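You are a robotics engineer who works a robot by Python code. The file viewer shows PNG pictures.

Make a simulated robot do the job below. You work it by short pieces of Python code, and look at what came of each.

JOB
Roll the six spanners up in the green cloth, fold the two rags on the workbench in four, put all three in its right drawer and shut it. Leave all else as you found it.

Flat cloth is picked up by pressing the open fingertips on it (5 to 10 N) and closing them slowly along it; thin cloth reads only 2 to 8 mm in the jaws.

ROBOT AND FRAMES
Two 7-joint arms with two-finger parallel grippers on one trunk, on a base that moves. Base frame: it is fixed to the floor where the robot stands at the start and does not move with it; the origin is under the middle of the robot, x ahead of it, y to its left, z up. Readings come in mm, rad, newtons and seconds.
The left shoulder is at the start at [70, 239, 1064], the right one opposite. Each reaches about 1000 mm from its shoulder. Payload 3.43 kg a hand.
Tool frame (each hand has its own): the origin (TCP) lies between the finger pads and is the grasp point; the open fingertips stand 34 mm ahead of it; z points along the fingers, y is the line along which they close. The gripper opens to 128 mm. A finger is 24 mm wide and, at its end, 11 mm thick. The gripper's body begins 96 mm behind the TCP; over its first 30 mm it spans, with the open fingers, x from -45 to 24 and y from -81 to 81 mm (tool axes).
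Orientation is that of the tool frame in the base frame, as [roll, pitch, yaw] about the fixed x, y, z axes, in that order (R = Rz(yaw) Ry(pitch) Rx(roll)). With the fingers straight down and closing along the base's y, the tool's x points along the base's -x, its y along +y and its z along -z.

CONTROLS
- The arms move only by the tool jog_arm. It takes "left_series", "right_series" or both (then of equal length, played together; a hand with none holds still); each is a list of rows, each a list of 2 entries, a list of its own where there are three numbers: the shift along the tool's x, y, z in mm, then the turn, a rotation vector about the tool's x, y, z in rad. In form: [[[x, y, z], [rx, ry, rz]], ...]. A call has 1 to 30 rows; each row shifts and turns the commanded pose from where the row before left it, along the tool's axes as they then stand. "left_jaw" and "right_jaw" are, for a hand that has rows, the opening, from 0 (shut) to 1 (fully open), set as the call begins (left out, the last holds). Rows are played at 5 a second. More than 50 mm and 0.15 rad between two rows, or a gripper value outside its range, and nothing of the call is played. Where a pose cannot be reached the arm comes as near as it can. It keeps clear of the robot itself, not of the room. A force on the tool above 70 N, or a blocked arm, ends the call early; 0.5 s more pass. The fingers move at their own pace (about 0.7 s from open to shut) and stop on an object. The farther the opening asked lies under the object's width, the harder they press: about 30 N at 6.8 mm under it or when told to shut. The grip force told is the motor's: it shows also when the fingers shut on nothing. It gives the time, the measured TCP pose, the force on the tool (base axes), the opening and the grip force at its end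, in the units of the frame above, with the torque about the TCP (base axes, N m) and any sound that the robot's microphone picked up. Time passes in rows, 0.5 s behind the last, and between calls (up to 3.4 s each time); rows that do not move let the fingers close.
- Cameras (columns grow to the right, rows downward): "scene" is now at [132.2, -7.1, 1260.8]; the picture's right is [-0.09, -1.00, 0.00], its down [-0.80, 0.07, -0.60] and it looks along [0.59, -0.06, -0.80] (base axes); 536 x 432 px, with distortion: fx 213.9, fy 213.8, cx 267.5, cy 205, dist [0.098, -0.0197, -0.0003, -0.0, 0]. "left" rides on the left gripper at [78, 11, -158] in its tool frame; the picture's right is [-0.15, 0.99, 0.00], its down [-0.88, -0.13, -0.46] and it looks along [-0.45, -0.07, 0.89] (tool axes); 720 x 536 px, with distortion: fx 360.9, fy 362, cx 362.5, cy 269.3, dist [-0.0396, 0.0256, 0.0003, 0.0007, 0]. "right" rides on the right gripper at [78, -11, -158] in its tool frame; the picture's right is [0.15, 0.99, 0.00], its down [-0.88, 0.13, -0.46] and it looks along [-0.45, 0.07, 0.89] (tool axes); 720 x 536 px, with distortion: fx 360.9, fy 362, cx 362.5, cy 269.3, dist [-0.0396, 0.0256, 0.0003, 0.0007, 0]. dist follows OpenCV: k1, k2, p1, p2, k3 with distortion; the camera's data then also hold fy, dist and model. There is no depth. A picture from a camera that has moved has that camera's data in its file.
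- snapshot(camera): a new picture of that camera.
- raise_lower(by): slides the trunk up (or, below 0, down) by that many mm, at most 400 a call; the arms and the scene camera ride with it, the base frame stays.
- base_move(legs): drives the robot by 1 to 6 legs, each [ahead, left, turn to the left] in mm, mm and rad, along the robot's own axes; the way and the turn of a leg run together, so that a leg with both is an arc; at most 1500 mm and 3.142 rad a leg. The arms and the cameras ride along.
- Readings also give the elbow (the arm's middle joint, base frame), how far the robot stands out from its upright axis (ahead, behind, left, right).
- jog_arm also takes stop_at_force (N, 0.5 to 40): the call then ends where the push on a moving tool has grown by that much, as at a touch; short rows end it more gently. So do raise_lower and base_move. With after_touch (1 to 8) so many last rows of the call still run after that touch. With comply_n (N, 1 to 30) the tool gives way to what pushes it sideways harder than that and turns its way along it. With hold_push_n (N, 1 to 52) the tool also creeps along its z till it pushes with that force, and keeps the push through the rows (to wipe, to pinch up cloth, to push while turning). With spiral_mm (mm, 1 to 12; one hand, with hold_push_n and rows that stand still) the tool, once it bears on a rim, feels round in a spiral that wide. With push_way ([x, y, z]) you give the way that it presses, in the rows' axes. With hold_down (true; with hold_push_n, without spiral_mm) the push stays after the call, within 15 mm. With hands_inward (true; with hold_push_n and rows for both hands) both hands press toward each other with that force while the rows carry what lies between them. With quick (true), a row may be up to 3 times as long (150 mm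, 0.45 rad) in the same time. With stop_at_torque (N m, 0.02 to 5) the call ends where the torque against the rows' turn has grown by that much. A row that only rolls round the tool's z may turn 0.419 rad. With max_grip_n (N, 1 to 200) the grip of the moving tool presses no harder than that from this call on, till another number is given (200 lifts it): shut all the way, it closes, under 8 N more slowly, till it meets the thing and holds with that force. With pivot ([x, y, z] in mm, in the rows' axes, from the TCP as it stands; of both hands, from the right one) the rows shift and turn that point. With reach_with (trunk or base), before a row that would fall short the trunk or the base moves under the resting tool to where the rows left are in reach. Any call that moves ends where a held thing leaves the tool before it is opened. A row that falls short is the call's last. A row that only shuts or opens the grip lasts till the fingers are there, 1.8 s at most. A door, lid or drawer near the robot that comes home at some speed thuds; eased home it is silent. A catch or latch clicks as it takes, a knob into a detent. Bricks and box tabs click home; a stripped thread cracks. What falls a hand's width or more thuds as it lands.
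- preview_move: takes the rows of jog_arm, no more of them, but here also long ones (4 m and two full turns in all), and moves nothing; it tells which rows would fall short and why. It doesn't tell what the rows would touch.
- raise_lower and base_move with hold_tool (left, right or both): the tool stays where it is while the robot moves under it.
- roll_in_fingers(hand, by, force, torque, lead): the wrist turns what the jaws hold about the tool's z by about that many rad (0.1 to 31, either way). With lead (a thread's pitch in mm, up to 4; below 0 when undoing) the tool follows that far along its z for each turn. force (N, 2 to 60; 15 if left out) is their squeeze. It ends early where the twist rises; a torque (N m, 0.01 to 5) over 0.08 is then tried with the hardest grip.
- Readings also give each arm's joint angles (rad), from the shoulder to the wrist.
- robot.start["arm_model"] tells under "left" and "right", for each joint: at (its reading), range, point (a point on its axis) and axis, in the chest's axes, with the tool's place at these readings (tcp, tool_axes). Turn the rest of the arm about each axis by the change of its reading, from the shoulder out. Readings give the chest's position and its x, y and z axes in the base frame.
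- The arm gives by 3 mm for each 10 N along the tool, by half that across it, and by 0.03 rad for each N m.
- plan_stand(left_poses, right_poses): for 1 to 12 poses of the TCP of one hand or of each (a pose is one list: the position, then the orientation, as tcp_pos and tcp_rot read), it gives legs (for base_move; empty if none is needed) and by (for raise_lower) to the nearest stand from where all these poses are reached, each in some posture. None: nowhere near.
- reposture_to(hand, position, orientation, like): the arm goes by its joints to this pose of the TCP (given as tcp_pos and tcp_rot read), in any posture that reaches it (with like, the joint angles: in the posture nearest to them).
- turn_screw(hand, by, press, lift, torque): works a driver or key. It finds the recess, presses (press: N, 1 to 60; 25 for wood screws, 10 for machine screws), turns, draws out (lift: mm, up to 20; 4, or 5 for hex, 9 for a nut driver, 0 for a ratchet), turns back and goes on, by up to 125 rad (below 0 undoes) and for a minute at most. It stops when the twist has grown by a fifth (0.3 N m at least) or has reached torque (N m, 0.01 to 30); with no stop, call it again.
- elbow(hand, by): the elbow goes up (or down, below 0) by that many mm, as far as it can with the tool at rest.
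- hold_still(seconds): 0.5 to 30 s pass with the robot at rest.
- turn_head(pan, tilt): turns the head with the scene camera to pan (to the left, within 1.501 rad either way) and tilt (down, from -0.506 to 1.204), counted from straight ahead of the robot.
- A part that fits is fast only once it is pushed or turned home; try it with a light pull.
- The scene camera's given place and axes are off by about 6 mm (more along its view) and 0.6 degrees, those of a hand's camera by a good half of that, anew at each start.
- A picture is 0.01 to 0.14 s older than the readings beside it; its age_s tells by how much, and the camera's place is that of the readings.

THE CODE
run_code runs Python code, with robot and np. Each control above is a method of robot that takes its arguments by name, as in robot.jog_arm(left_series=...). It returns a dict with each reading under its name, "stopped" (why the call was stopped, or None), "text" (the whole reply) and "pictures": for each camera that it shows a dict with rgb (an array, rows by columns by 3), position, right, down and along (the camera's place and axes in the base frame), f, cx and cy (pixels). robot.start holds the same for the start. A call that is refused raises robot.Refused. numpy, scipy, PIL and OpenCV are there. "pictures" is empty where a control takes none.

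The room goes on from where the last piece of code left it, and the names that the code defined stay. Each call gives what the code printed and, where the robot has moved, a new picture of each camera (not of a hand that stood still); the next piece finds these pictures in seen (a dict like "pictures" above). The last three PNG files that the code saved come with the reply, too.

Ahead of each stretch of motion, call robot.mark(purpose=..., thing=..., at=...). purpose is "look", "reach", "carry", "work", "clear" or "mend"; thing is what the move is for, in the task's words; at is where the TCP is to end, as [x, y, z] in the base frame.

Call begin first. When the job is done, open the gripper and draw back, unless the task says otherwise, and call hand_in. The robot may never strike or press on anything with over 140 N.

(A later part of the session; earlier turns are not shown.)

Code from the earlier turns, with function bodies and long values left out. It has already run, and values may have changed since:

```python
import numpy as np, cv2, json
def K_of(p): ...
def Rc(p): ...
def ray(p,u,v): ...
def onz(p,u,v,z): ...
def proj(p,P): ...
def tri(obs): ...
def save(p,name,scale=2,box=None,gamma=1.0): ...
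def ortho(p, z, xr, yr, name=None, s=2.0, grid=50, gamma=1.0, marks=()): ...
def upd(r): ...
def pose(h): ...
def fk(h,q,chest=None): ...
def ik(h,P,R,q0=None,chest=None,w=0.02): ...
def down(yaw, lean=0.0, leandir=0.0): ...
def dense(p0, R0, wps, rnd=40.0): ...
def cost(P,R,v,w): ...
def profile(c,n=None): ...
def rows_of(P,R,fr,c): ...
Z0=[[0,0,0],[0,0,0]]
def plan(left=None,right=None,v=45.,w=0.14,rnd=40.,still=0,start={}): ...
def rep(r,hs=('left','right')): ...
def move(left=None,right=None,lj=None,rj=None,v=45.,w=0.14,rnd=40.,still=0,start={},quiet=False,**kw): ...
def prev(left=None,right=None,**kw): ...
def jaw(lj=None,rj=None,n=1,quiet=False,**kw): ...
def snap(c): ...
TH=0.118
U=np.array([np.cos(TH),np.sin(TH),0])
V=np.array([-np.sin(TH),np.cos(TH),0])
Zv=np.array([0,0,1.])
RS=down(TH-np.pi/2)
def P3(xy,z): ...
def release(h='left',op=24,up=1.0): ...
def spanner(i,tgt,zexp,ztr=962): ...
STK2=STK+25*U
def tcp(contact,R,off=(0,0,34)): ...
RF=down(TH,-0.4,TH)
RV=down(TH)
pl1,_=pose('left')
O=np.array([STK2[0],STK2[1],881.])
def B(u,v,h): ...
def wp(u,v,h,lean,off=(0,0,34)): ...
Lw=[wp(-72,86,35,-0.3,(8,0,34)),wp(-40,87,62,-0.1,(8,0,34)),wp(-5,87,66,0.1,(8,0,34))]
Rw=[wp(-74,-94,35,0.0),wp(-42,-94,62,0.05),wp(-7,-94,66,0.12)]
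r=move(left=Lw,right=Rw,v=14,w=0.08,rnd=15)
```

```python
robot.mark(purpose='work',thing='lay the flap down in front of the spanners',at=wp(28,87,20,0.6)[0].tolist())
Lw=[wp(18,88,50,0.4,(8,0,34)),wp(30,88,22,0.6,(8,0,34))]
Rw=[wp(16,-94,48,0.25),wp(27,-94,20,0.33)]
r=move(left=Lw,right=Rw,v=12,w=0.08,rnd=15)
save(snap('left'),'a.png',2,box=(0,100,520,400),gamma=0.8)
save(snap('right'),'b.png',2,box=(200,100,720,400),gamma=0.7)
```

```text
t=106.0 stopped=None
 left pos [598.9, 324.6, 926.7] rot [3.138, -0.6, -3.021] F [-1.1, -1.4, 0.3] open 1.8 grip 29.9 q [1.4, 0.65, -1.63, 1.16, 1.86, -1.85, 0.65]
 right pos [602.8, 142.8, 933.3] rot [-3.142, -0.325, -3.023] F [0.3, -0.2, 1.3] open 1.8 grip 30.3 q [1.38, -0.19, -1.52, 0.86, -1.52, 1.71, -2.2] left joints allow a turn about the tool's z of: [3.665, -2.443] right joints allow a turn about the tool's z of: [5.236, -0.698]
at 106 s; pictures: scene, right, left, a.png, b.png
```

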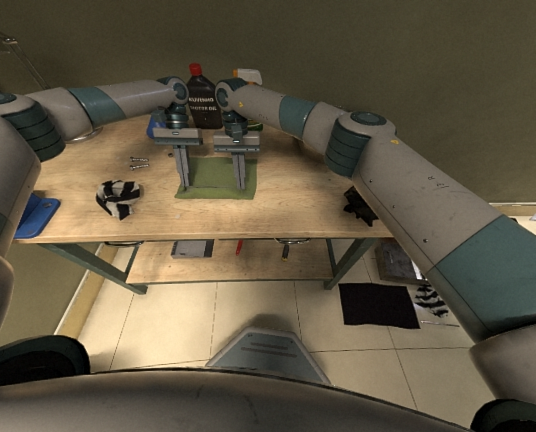

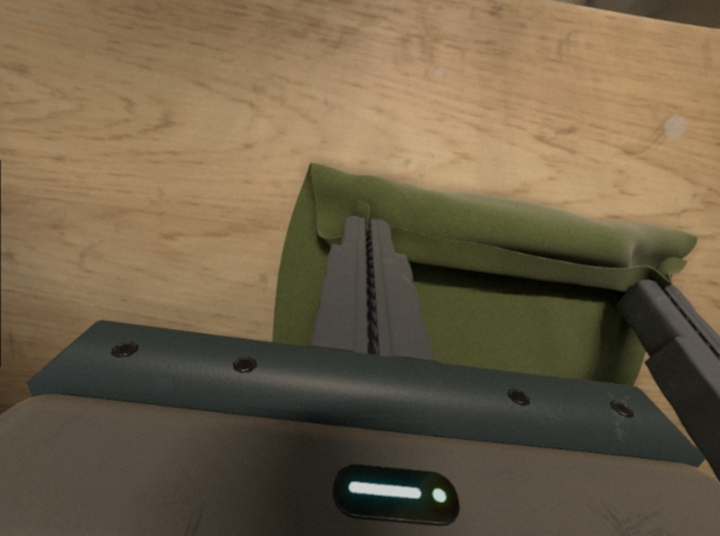

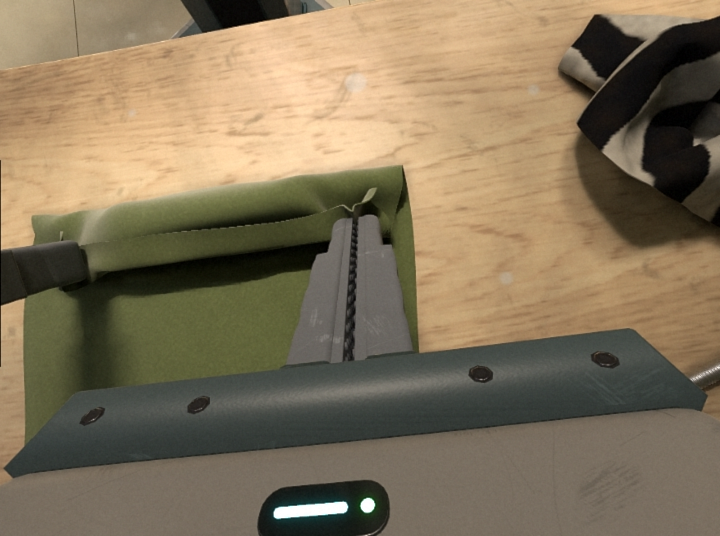

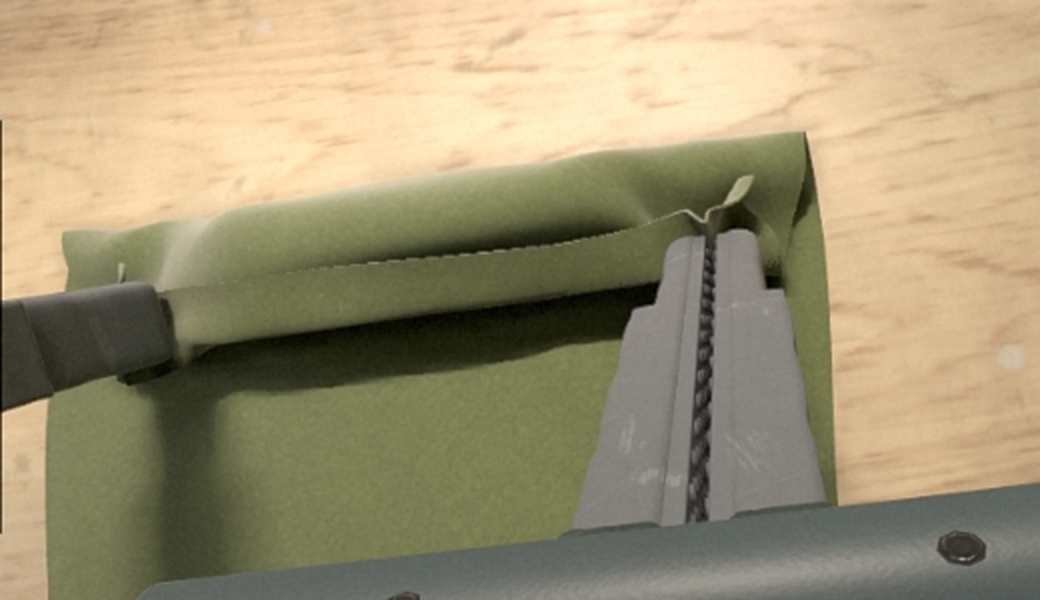

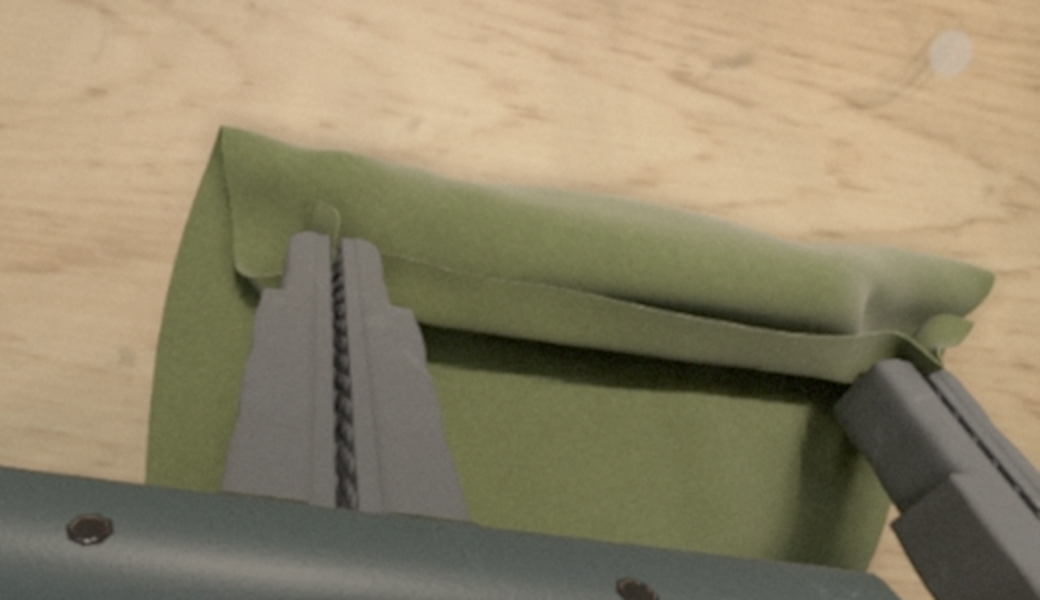

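```python
r=move(left=[wp(30,88,14,0.6,(8,0,34))],right=[wp(26,-94,10,0.33)],v=8,quiet=True)
robot.mark(purpose='clear',thing='the flap of the green cloth',at=B(40,-94,110).tolist())
r=jaw(lj=18,rj=18,n=1,quiet=True)
r=move(left=[wp(55,88,35,0.5),wp(55,88,70,0.35)],right=[wp(48,-94,35,0.25),wp(45,-110,75,0.1)],v=18,rnd=15)
robot.mark(purpose='reach',thing='the bundle of spanners in the green cloth',at=B(0,0,110).tolist())
RW=down(0.0)
r=move(left=[(B(10,20,125),RS)],right=[([520,-130,1060],RW)],lj=60,rj=40)
```

```text
t=110.0 stopped=None
 left pos [609.5, 327.1, 983.0] rot [-3.136, -0.351, -3.026] F [-0.9, -0.4, -0.7] open 17.6 grip 0.2 q [1.49, 0.77, -1.58, 1.43, 1.77, -1.74, 0.78]
 right pos [615.2, 127.2, 989.7] rot [3.14, -0.103, -3.023] F [0.6, 0.0, -0.3] open 17.8 grip 0.1 q [1.47, -0.06, -1.51, 1.18, -1.6, 1.63, -2.02] left joints allow a turn about the tool's z of: [3.665, -2.269] right joints allow a turn about the tool's z of: [5.061, -0.873]
t=113.4 stopped=None
 left pos [561.5, 251.2, 1006.1] rot [3.142, -0.005, 1.686] F [-0.8, 0.2, -0.4] open 59.8 grip 0.1 q [1.52, 0.84, -1.54, 1.96, 1.53, -1.58, -0.34]
 right pos [520.0, -130.9, 1060.1] rot [-3.14, 0.003, -3.138] F [0.2, 0.7, -0.2] open 39.8 grip 0.1 q [1.54, 0.61, -1.42, 2.05, -1.54, 1.7, -1.7] left joints allow a turn about the tool's z of: [2.618, -3.316] right joints allow a turn about the tool's z of: [4.712, -1.222]
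at 113 s; pictures: scene, right, left
```

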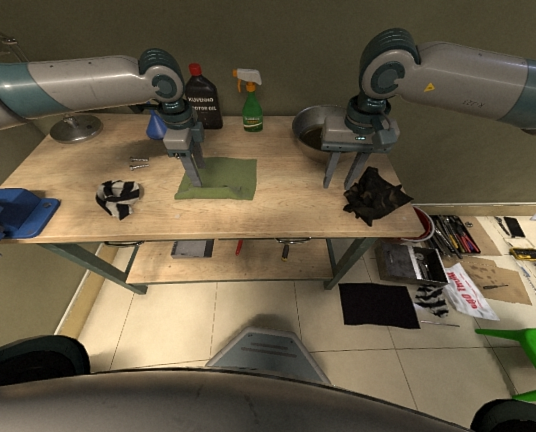

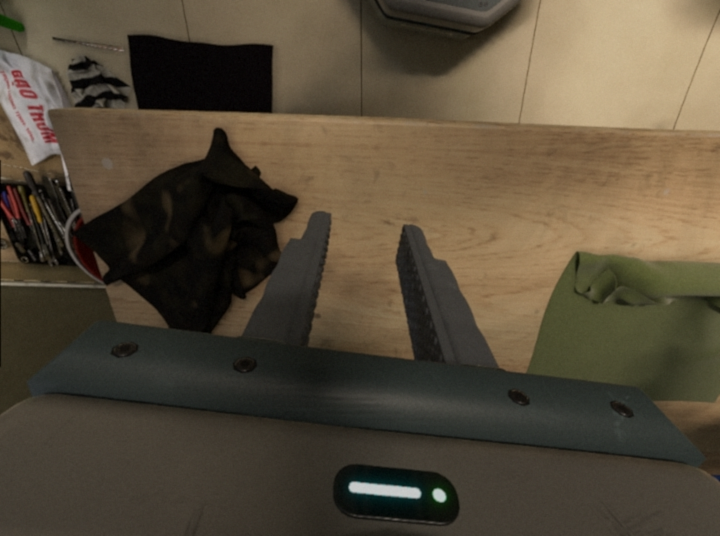

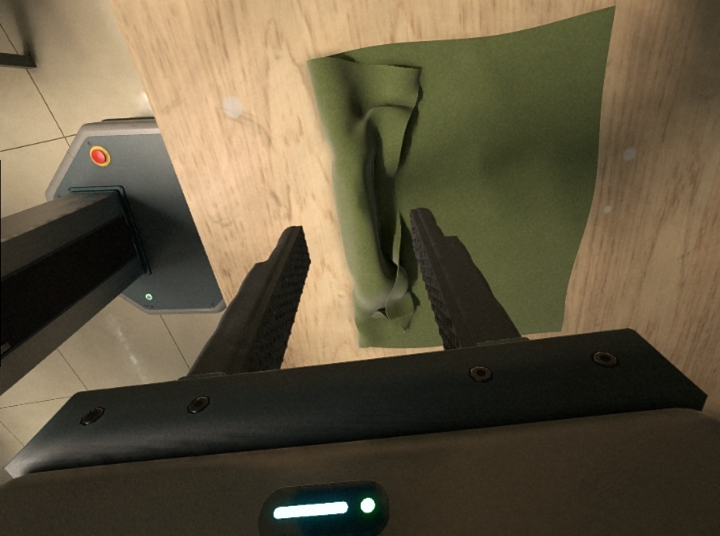

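```python
ortho(seen['left'],890,(480,780),(60,400),'a.png',s=3,grid=20,gamma=0.8)
save(seen['left'],'b.png',3,box=(260,30,500,370),gamma=0.8)
save(seen['right'],'c.png',4,box=(500,220,720,400),gamma=0.7)
RD0=seen['right']
```

```text
at 113 s; pictures: a.png, b.png, c.png
```

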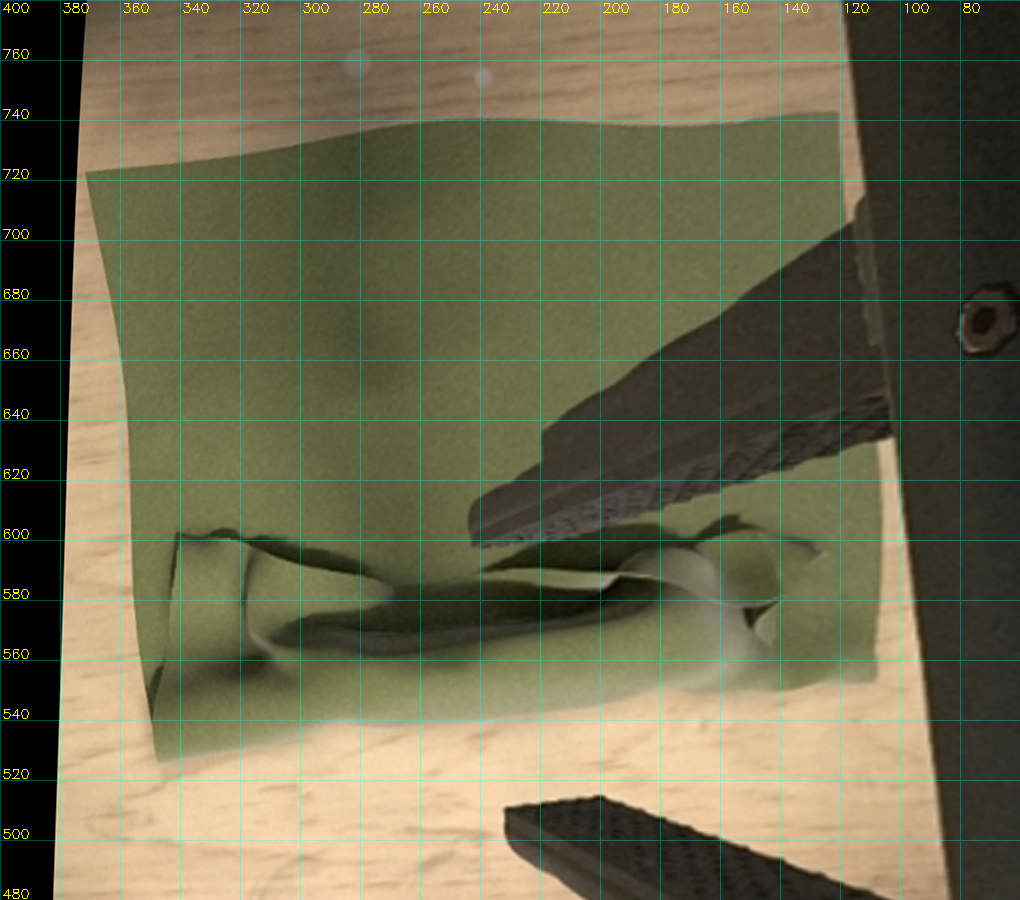

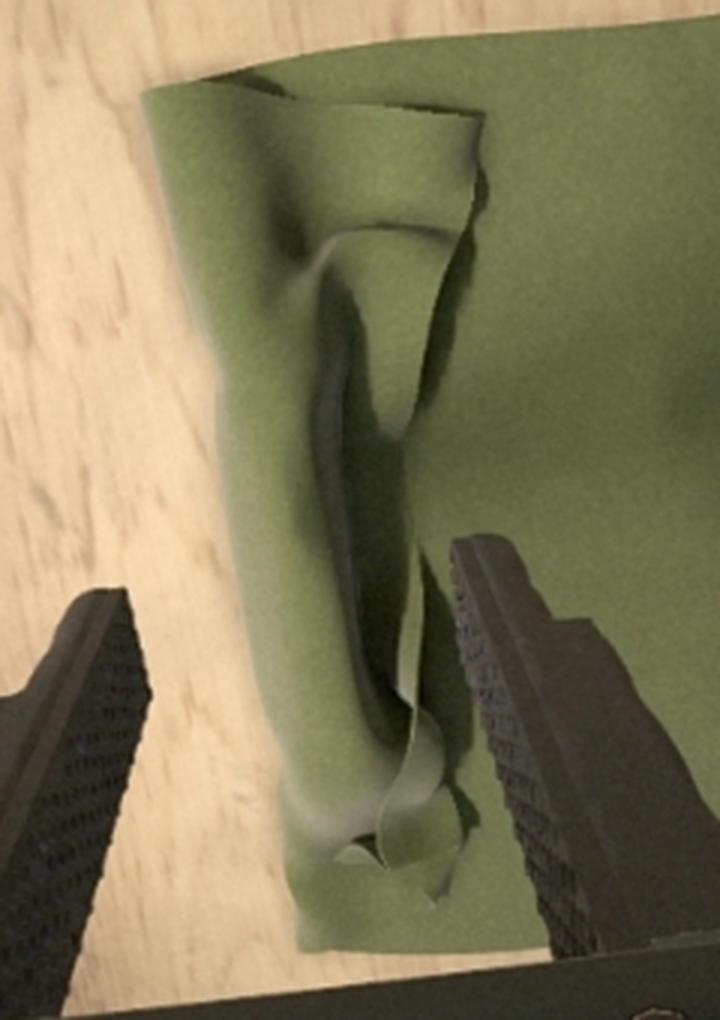

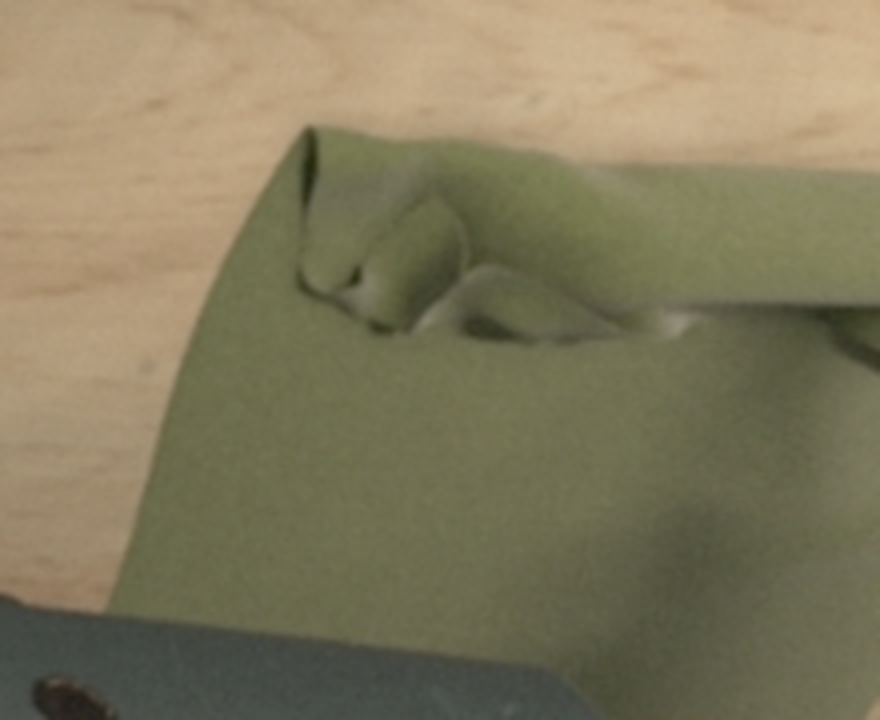

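```python
def RL(lean): return down(TH-np.pi/2,lean,TH)
def rw(u,h,lean,v=0.): R=RL(lean);return (tcp(B(u,v,h),R),R)
for u in(-60,-30,0,30):
    for ln in(-0.45,0,0.9,1.0,1.1):
        q,e,ea=ik('left',*rw(u,18,ln));print(u,ln,q,round(e,1),round(ea,2))
prev(left=[rw(3,3,0),rw(0,14,0.5),rw(-5,20,1.05)])
prev(left=[rw(3,3,0),rw(-15,14,0.5),rw(-30,20,1.05)])
```

```text
-60 -0.45 [ 1.24  0.87 -1.62  2.46  0.76 -1.61  0.14] 0.0 0.0
-60 0 [ 1.38  0.84 -1.6   2.14  1.37 -1.49 -0.15] 0.0 0.0
-60 0.9 [ 1.27  0.55 -1.57  1.24  2.05 -1.96 -0.68] 0.0 0.0
-60 1.0 [ 1.34  0.5  -1.75  1.12  2.19 -1.96 -0.78] 0.0 0.0
-60 1.1 [ 1.41  0.42 -2.01  1.    2.39 -1.96 -0.92] 0.1 0.0
-30 -0.45 [ 1.27  0.87 -1.61  2.37  0.79 -1.55  0.08] 0.0 0.0
-30 0 [ 1.39  0.82 -1.6   2.04  1.39 -1.48 -0.23] 0.0 0.0
-30 0.9 [ 1.34  0.49 -1.68  1.08  2.09 -1.96 -0.8 ] 0.0 0.0
-30 1.0 [ 1.41  0.41 -1.94  0.95  2.29 -1.96 -0.94] 0.1 0.0
-30 1.1 [ 1.49  0.27 -2.39  0.79  2.64 -1.96 -1.16] 0.2 0.0
0 -0.45 [ 1.29  0.87 -1.61  2.29  0.81 -1.5   0.02] 0.0 0.0
0 0 [ 1.4   0.8  -1.6   1.94  1.41 -1.48 -0.3 ] 0.0 0.0
0 0.9 [ 1.4   0.4  -1.85  0.89  2.17 -1.96 -0.95] 0.1 0.0
0 1.0 [ 1.48  0.26 -2.3   0.71  2.53 -1.96 -1.16] 0.2 0.0
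0 1.1 [ 1.5   0.21 -2.52  0.68  2.72 -1.96 -1.24] 7.4 0.06
30 -0.45 [ 1.31  0.85 -1.61  2.2   0.84 -1.45 -0.04] 0.0 0.0
30 0 [ 1.41  0.77 -1.59  1.84  1.42 -1.47 -0.37] 0.0 0.0
30 0.9 [ 1.47  0.26 -2.19  0.63  2.4  -1.96 -1.17] 0.2 0.0
30 1.0 [ 1.5   0.18 -2.52  0.57  2.69 -1.96 -1.28] 7.0 0.05
30 1.1 [ 1.49  0.19 -2.52  0.59  2.71 -1.96 -1.27] 16.6 0.12
every row is in reach
every row is in reach
at 113 s; pictures: scene
```

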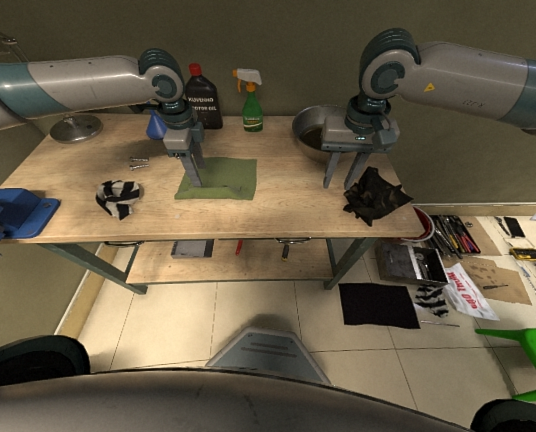

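```python
robot.mark(purpose='reach',thing='the bundle of spanners in the green cloth',at=rw(3,4,0)[0].tolist())
r=move(left=[rw(5,50,0),rw(4,4,0)],lj=50,v=25)
save(snap('left'),'a.png',3,box=(240,30,500,370),gamma=0.8)
r=jaw(lj=0,n=2,max_grip_n=18)
save(snap('left'),'b.png',3,box=(240,30,500,370),gamma=0.8)
```

```text
t=115.0 stopped=None
 left pos [558.3, 231.4, 919.1] rot [-3.14, 0.005, 1.695] F [-0.7, 0.1, 0.5] open 49.7 grip 0.2 q [1.37, 0.8, -1.59, 1.93, 1.39, -1.47, -0.3] left joints allow a turn about the tool's z of: [2.618, -3.316]
t=117.6 stopped=None
 left pos [557.9, 231.7, 919.3] rot [3.14, 0.007, 1.695] F [-0.3, -1.2, 2.2] open 15.0 grip 17.2 q [1.37, 0.8, -1.59, 1.94, 1.38, -1.46, -0.3] left_mean force: [-0.14, 0.07, 0.86] right_mean force: [0.38, 0.65, -0.07] left joints allow a turn about the tool's z of: [2.618, -3.316]
at 118 s; pictures: scene, left, a.png, b.png
```

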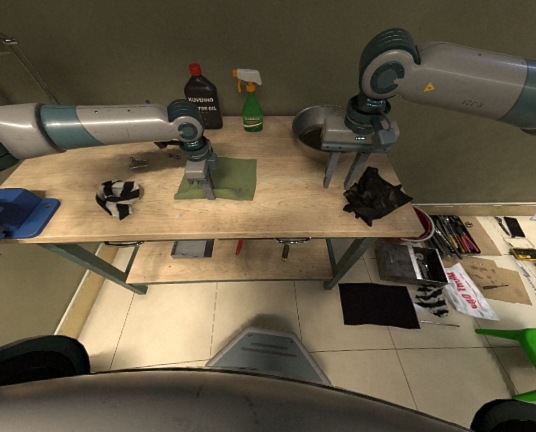

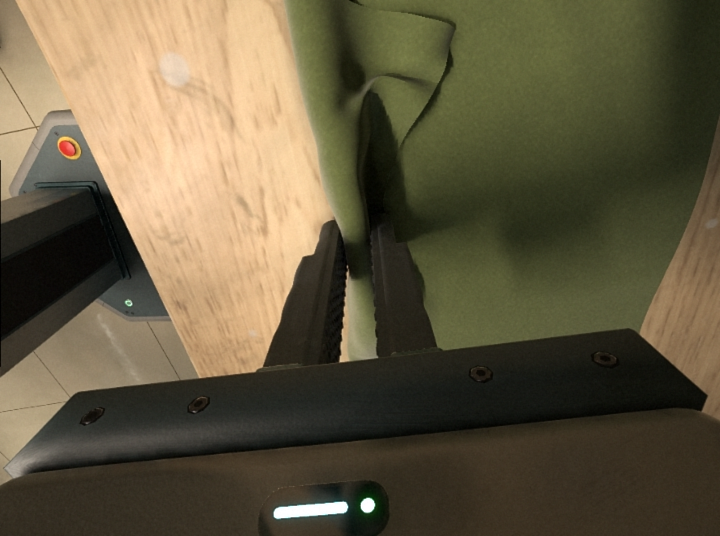

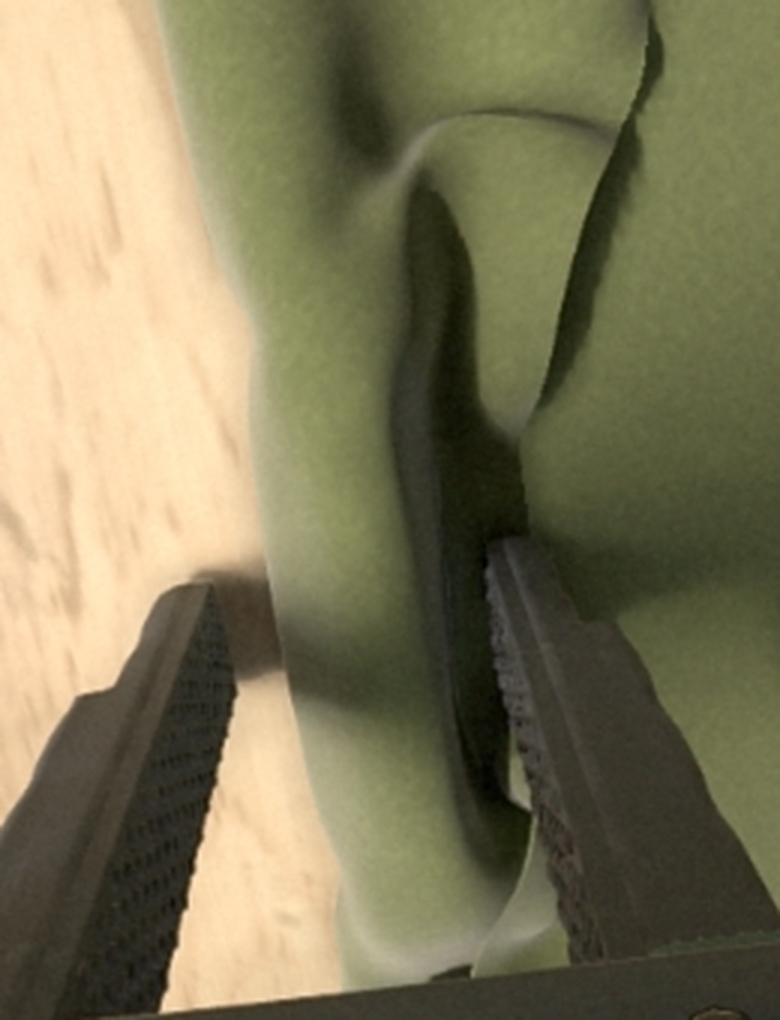

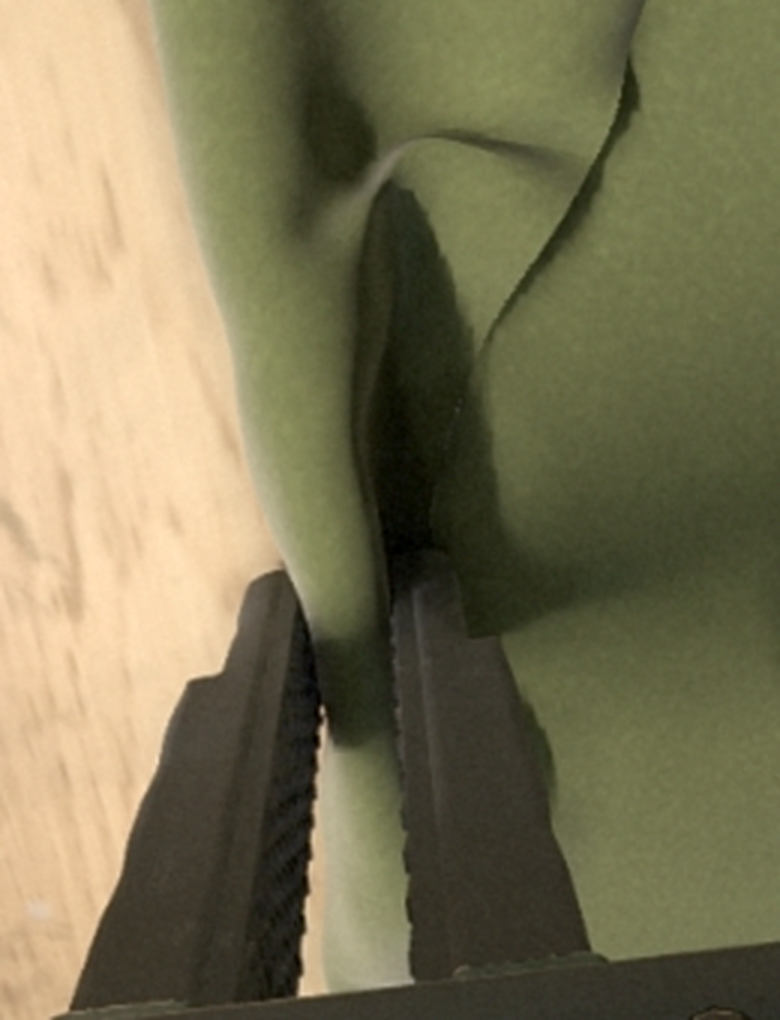

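```python
robot.mark(purpose='work',thing='roll the spanners up in the green cloth',at=rw(-20,19,1.05)[0].tolist())
r=move(left=[rw(-2,14,0.25),rw(-12,20,0.7),rw(-22,19,1.05)],v=20,w=0.12,rnd=10)
save(snap('right'),'c.png',4,box=(500,200,720,400),gamma=0.7)
```

```text
t=120.3 stopped=None
 left pos [562.7, 231.7, 918.4] rot [-2.089, 0.003, 1.691] F [-0.4, -2.0, 3.5] open 14.3 grip 17.3 q [1.43, 0.35, -2.05, 0.84, 2.38, -2.0, -1.02] left joints allow a turn about the tool's z of: [1.92, -4.189]
at 120 s; pictures: scene, left, c.png
```

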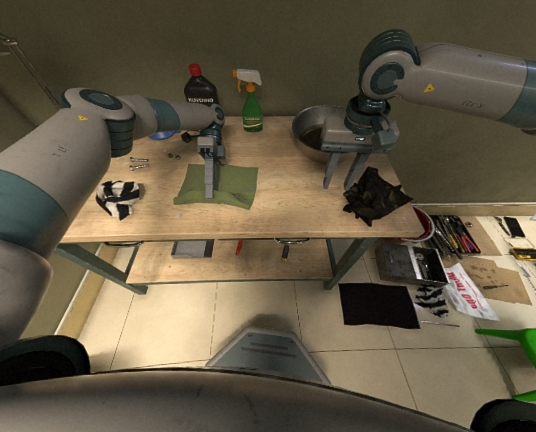

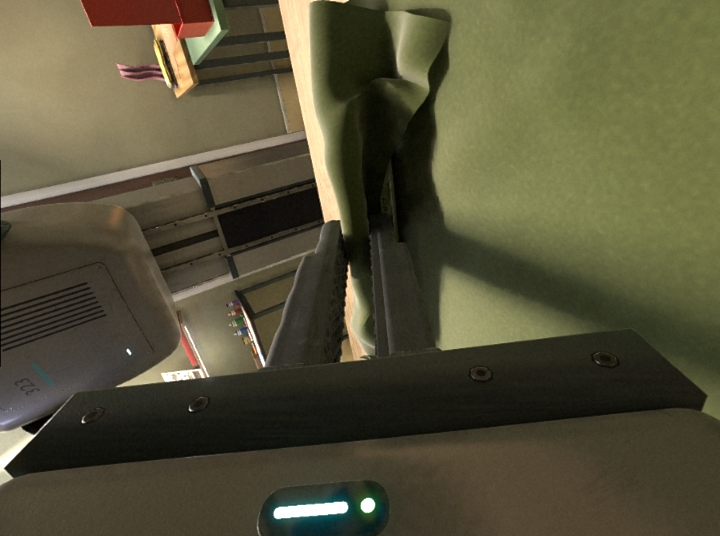

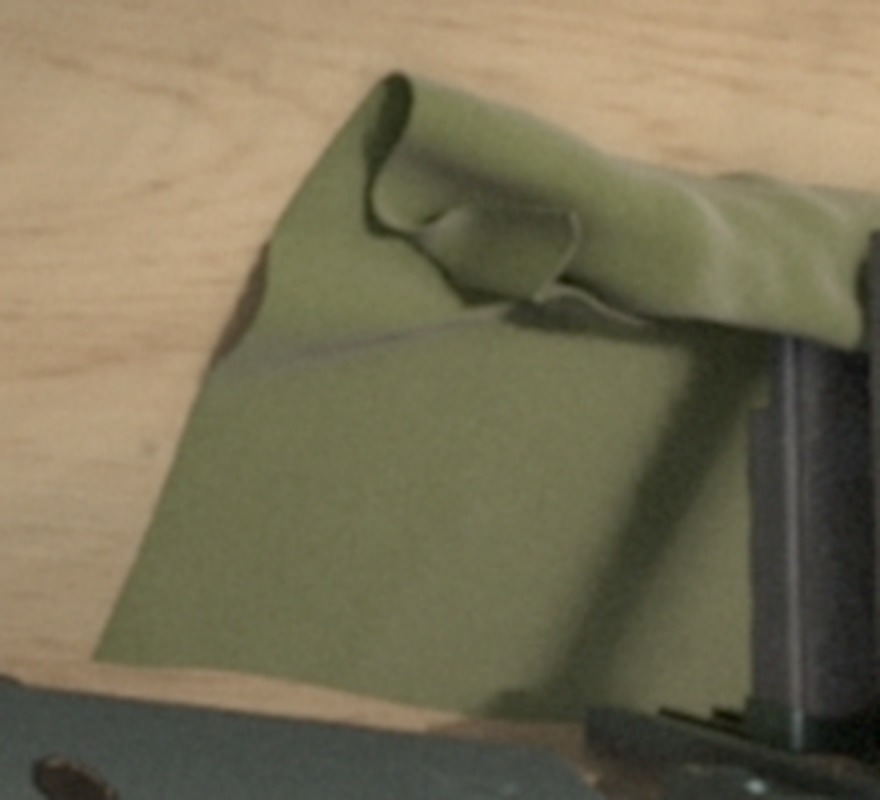

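```python
A=snap('right')
ortho(A,890,(460,780),(40,360),'a.png',s=3,grid=20,gamma=0.7)
save(seen['scene'],'b.png',8,box=(160,140,280,230))
save(seen['left'],'c.png',3,box=(260,0,500,370),gamma=0.7)
```

```text
at 120 s; pictures: a.png, b.png, c.png
```

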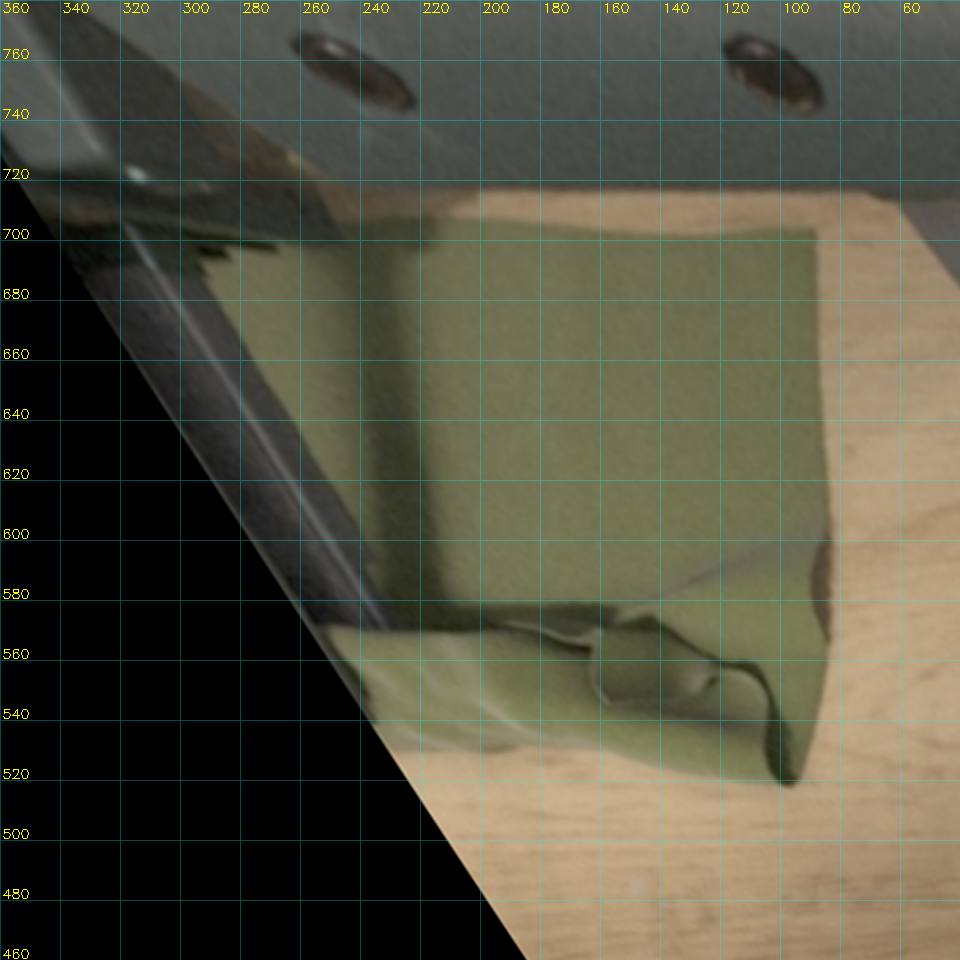

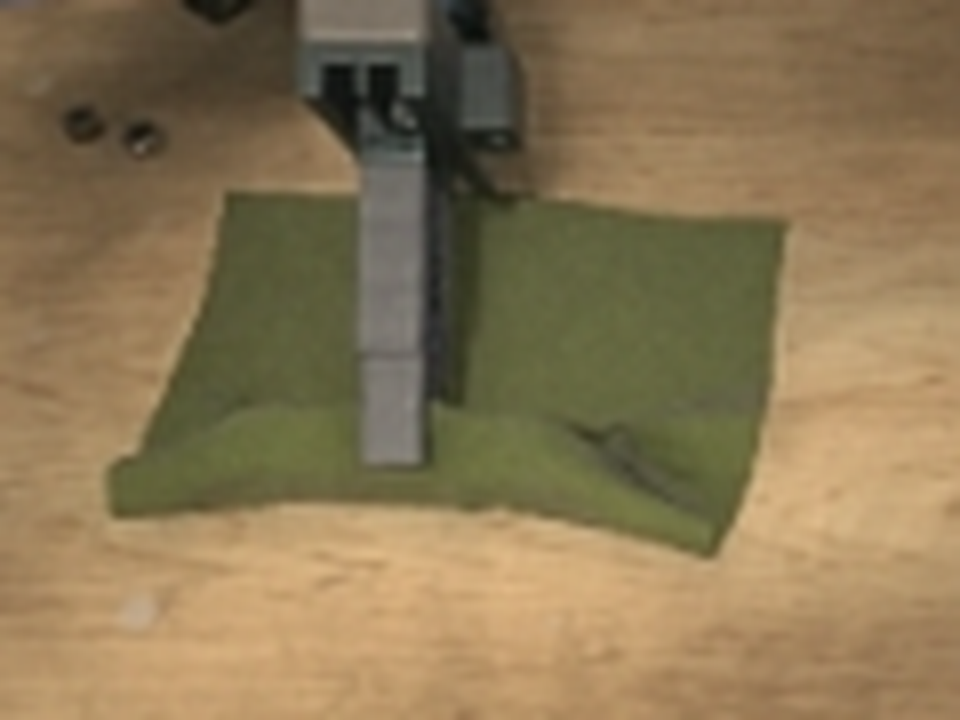

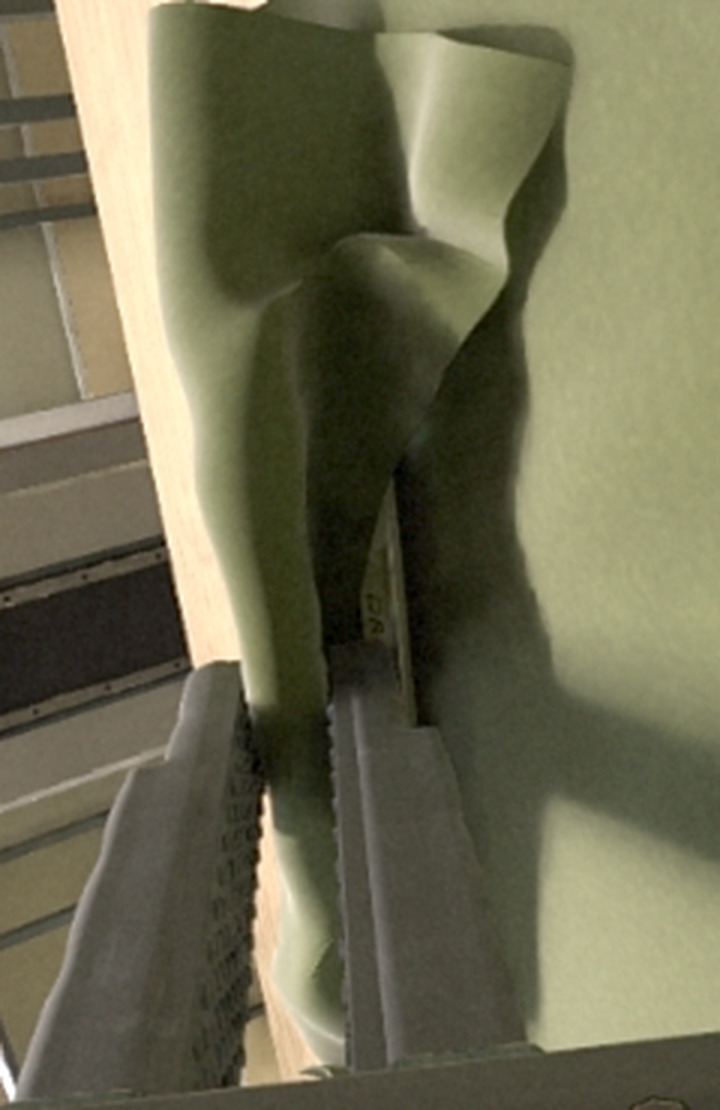

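```python
def avg(c,n=8):
    ps=[snap(c) for _ in range(n)];p=dict(ps[-1]);p['rgb']=np.clip(np.mean([q['rgb'].astype(np.float32) for q in ps],0)+.5,0,255).astype(np.uint8);return p
def inB(P): d=np.array(P)-O;return np.array([d@U,d@V,d[2]])
A=avg('left',12)
save(A,'a.png',8,box=(330,120,450,260),gamma=0.5)
for uv in[(386,203),(393,200),(398,238),(391,160),(380,200)]:
    print(uv,inB(onz(A,*uv,886)),inB(onz(A,*uv,891)))
p,R=pose('left');print('tip',inB(p+R.apply([0,0,34])),inB(p+R.apply([0,18,34])),inB(p+R.apply([0,-18,34])))
r=upd(robot.hold_still(seconds=0.5));rep(r,['left'])
```

```text
(386, 203) [-15.72  18.12   5.  ] [-7.37 21.14 10.  ]
(393, 200) [-8.13 21.26  5.  ] [-0.16 24.13 10.  ]
(398, 238) [-7.37 -0.63  5.  ] [ 0.55  3.33 10.  ]
(391, 160) [-5.76 42.6   5.  ] [ 2.09 44.4  10.  ]
(380, 200) [-21.89  18.69   5.  ] [-13.24  21.69  10.  ]
tip [-20.63  -0.41  20.56] [-11.72  -0.44   4.92] [-29.55  -0.38  36.2 ]
t=120.8 stopped=None
 left pos [562.8, 231.7, 918.4] rot [-2.089, 0.003, 1.691] F [-0.8, -1.8, 3.4] open 14.3 grip 17.3 q [1.43, 0.35, -2.05, 0.84, 2.38, -2.0, -1.02] left_mean force: [-0.37, -1.65, 3.65] right_mean force: [0.65, 0.63, 0.07]
at 121 s; pictures: scene, a.png
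```

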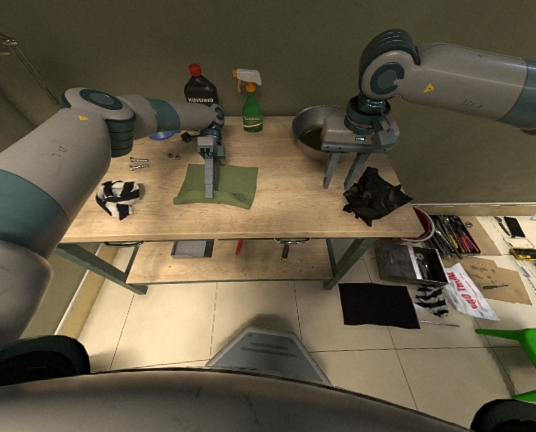

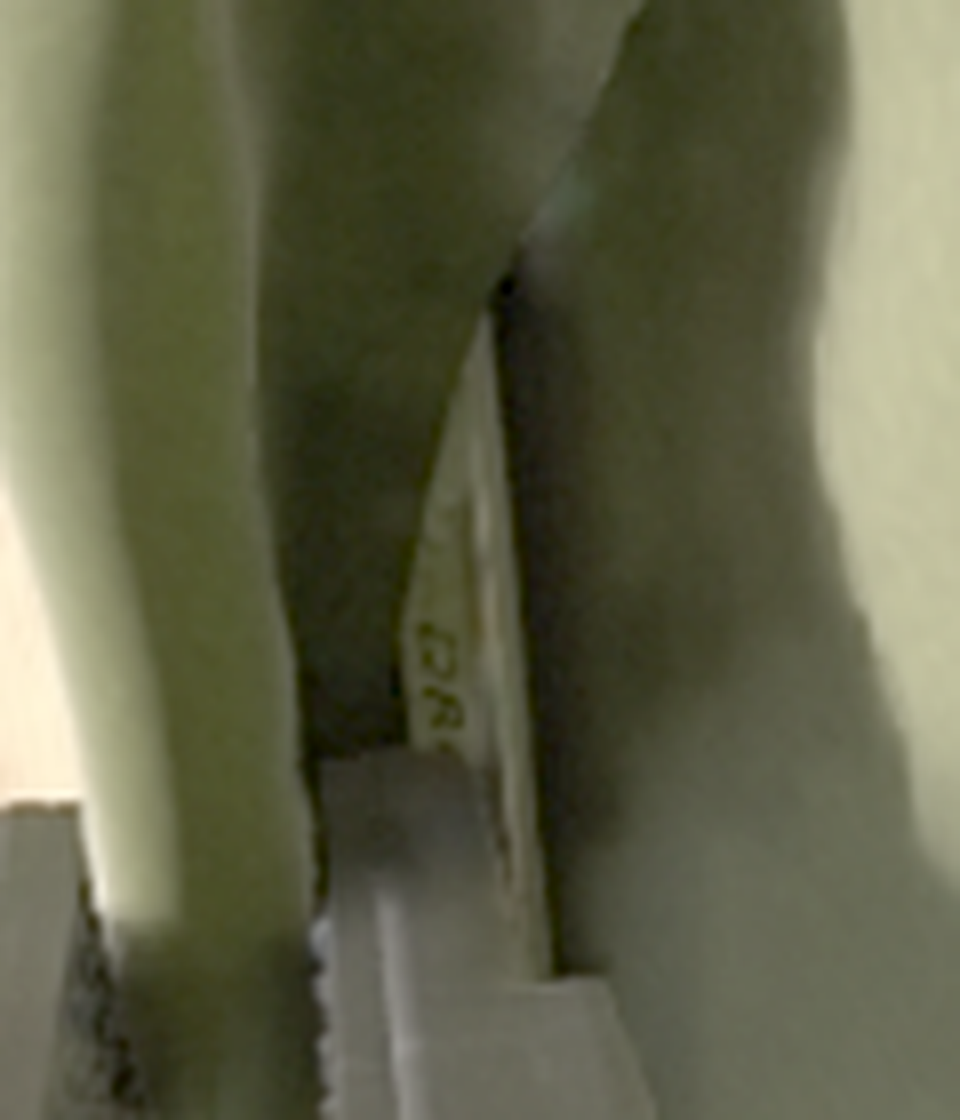

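```python
robot.mark(purpose='mend',thing='set the wrapped spanners back on the one that slipped',at=rw(-13,5,0)[0].tolist())
r=move(left=[rw(-19,23,0.9),rw(-13,19,0.45),rw(-12,12,0)],v=20,w=0.12,rnd=10)
A=avg('left',6);save(A,'a.png',3,box=(240,0,500,370),gamma=0.7)
save(snap('right'),'c.png',4,box=(500,200,720,400),gamma=0.7)
```

```text
t=123.5 stopped=None
 left pos [540.6, 230.0, 925.0] rot [-3.14, -0.007, 1.688] F [-0.2, -0.2, -1.0] open 14.3 grip 17.7 q [1.78, 0.72, -2.14, 1.99, 1.53, -1.12, -0.22] left joints allow a turn about the tool's z of: [2.793, -3.142]
at 123 s; pictures: scene, left, a.png, c.png
```

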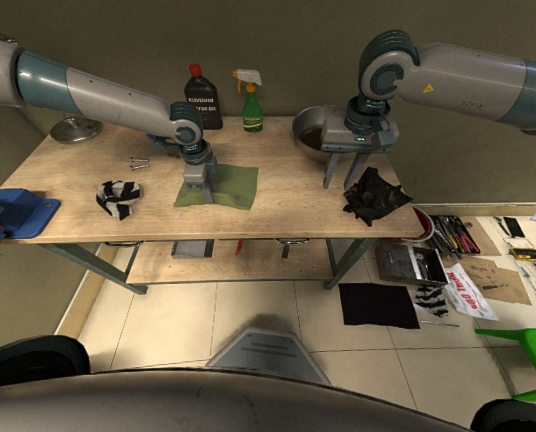

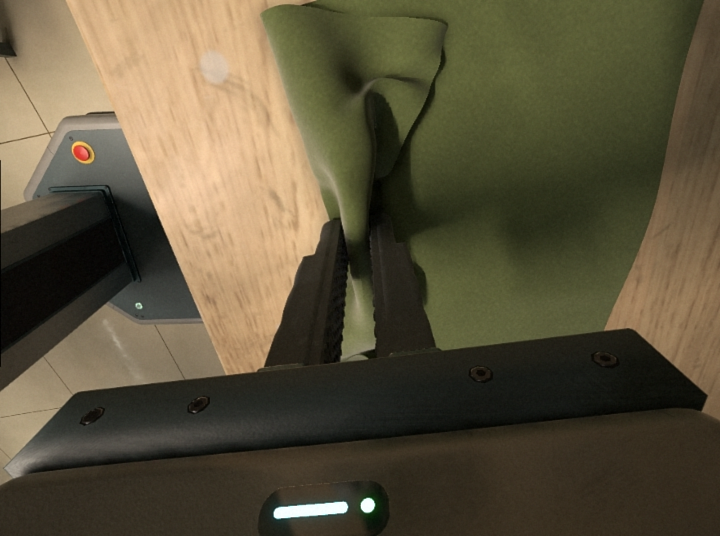

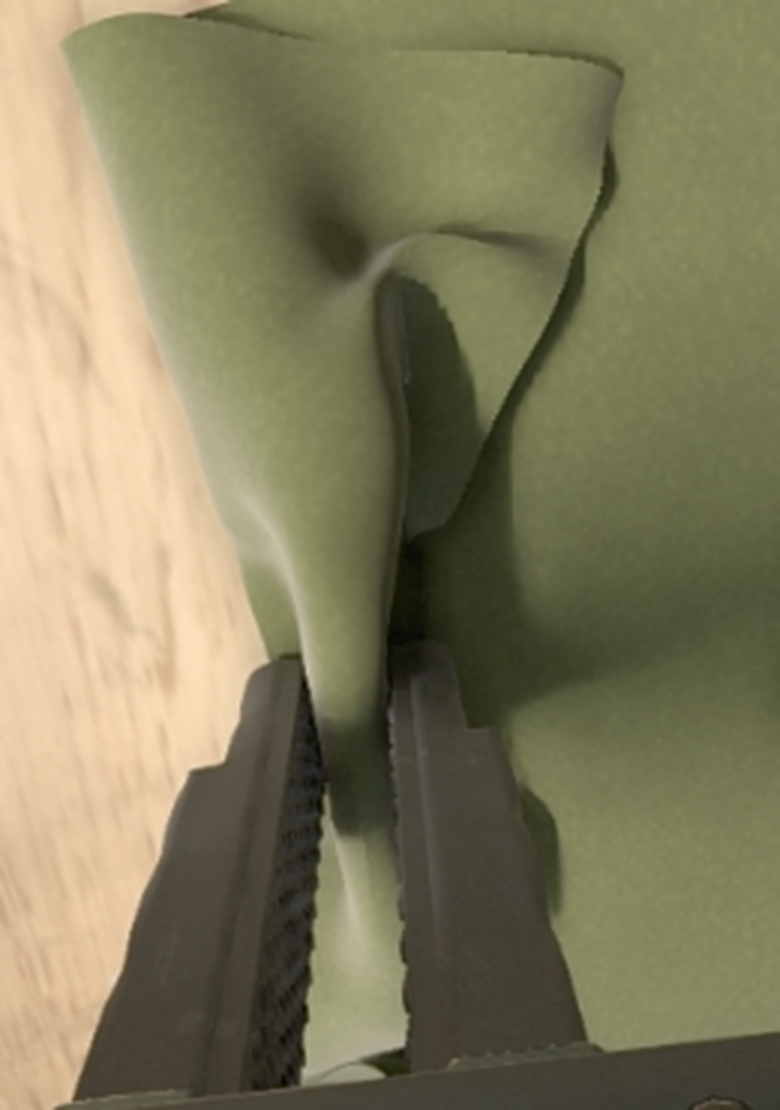

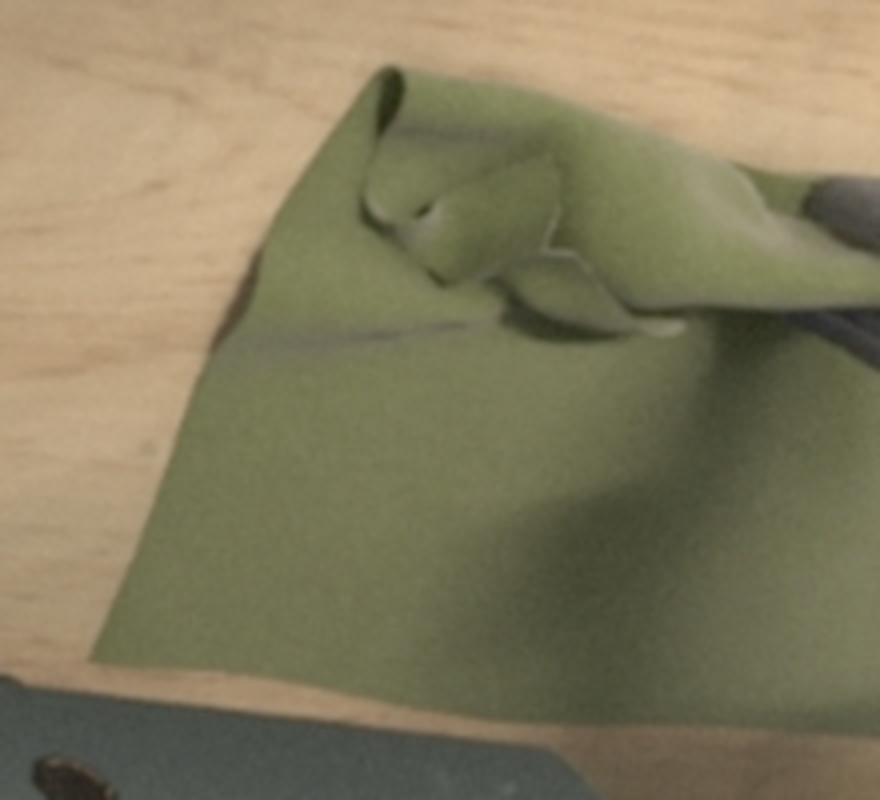

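```python
r=move(left=[rw(-14,1,0)],v=2,stop_at_force=4)
print(inB(pose('left')[0])-[0,0,34])
r=jaw(lj=34,n=1)
A=avg('left',6);save(A,'a.png',3,box=(240,0,500,370),gamma=0.7)
```

```text
t=124.8 stopped=stopped in row 4 (left hand): the force on the tool changed by as much as was asked; the commanded pose now lies on the row's line, as far along as the tool got
 left pos [540.1, 229.8, 923.4] rot [-3.136, -0.009, 1.688] F [-0.6, 0.2, -1.6] open 14.3 grip 17.7 q [1.77, 0.72, -2.14, 1.99, 1.53, -1.12, -0.22] left joints allow a turn about the tool's z of: [2.793, -3.142] stopped in row 4 (left hand): the force on the tool changed by as much as was asked; the commanded pose now lies on the row's line, as far along as the tool got
[-13.77   0.48   8.4 ]
t=125.3 stopped=None
 left pos [540.0, 229.8, 923.7] rot [3.138, -0.009, 1.688] F [-0.7, -0.7, 0.2] open 34.3 grip 0.0 q [1.77, 0.72, -2.14, 2.0, 1.52, -1.12, -0.21] left_mean force: [-0.6, -0.13, -0.5] right_mean force: [0.49, 0.43, -0.09] left joints allow a turn about the tool's z of: [2.793, -3.142]
at 125 s; pictures: scene, left, a.png
```

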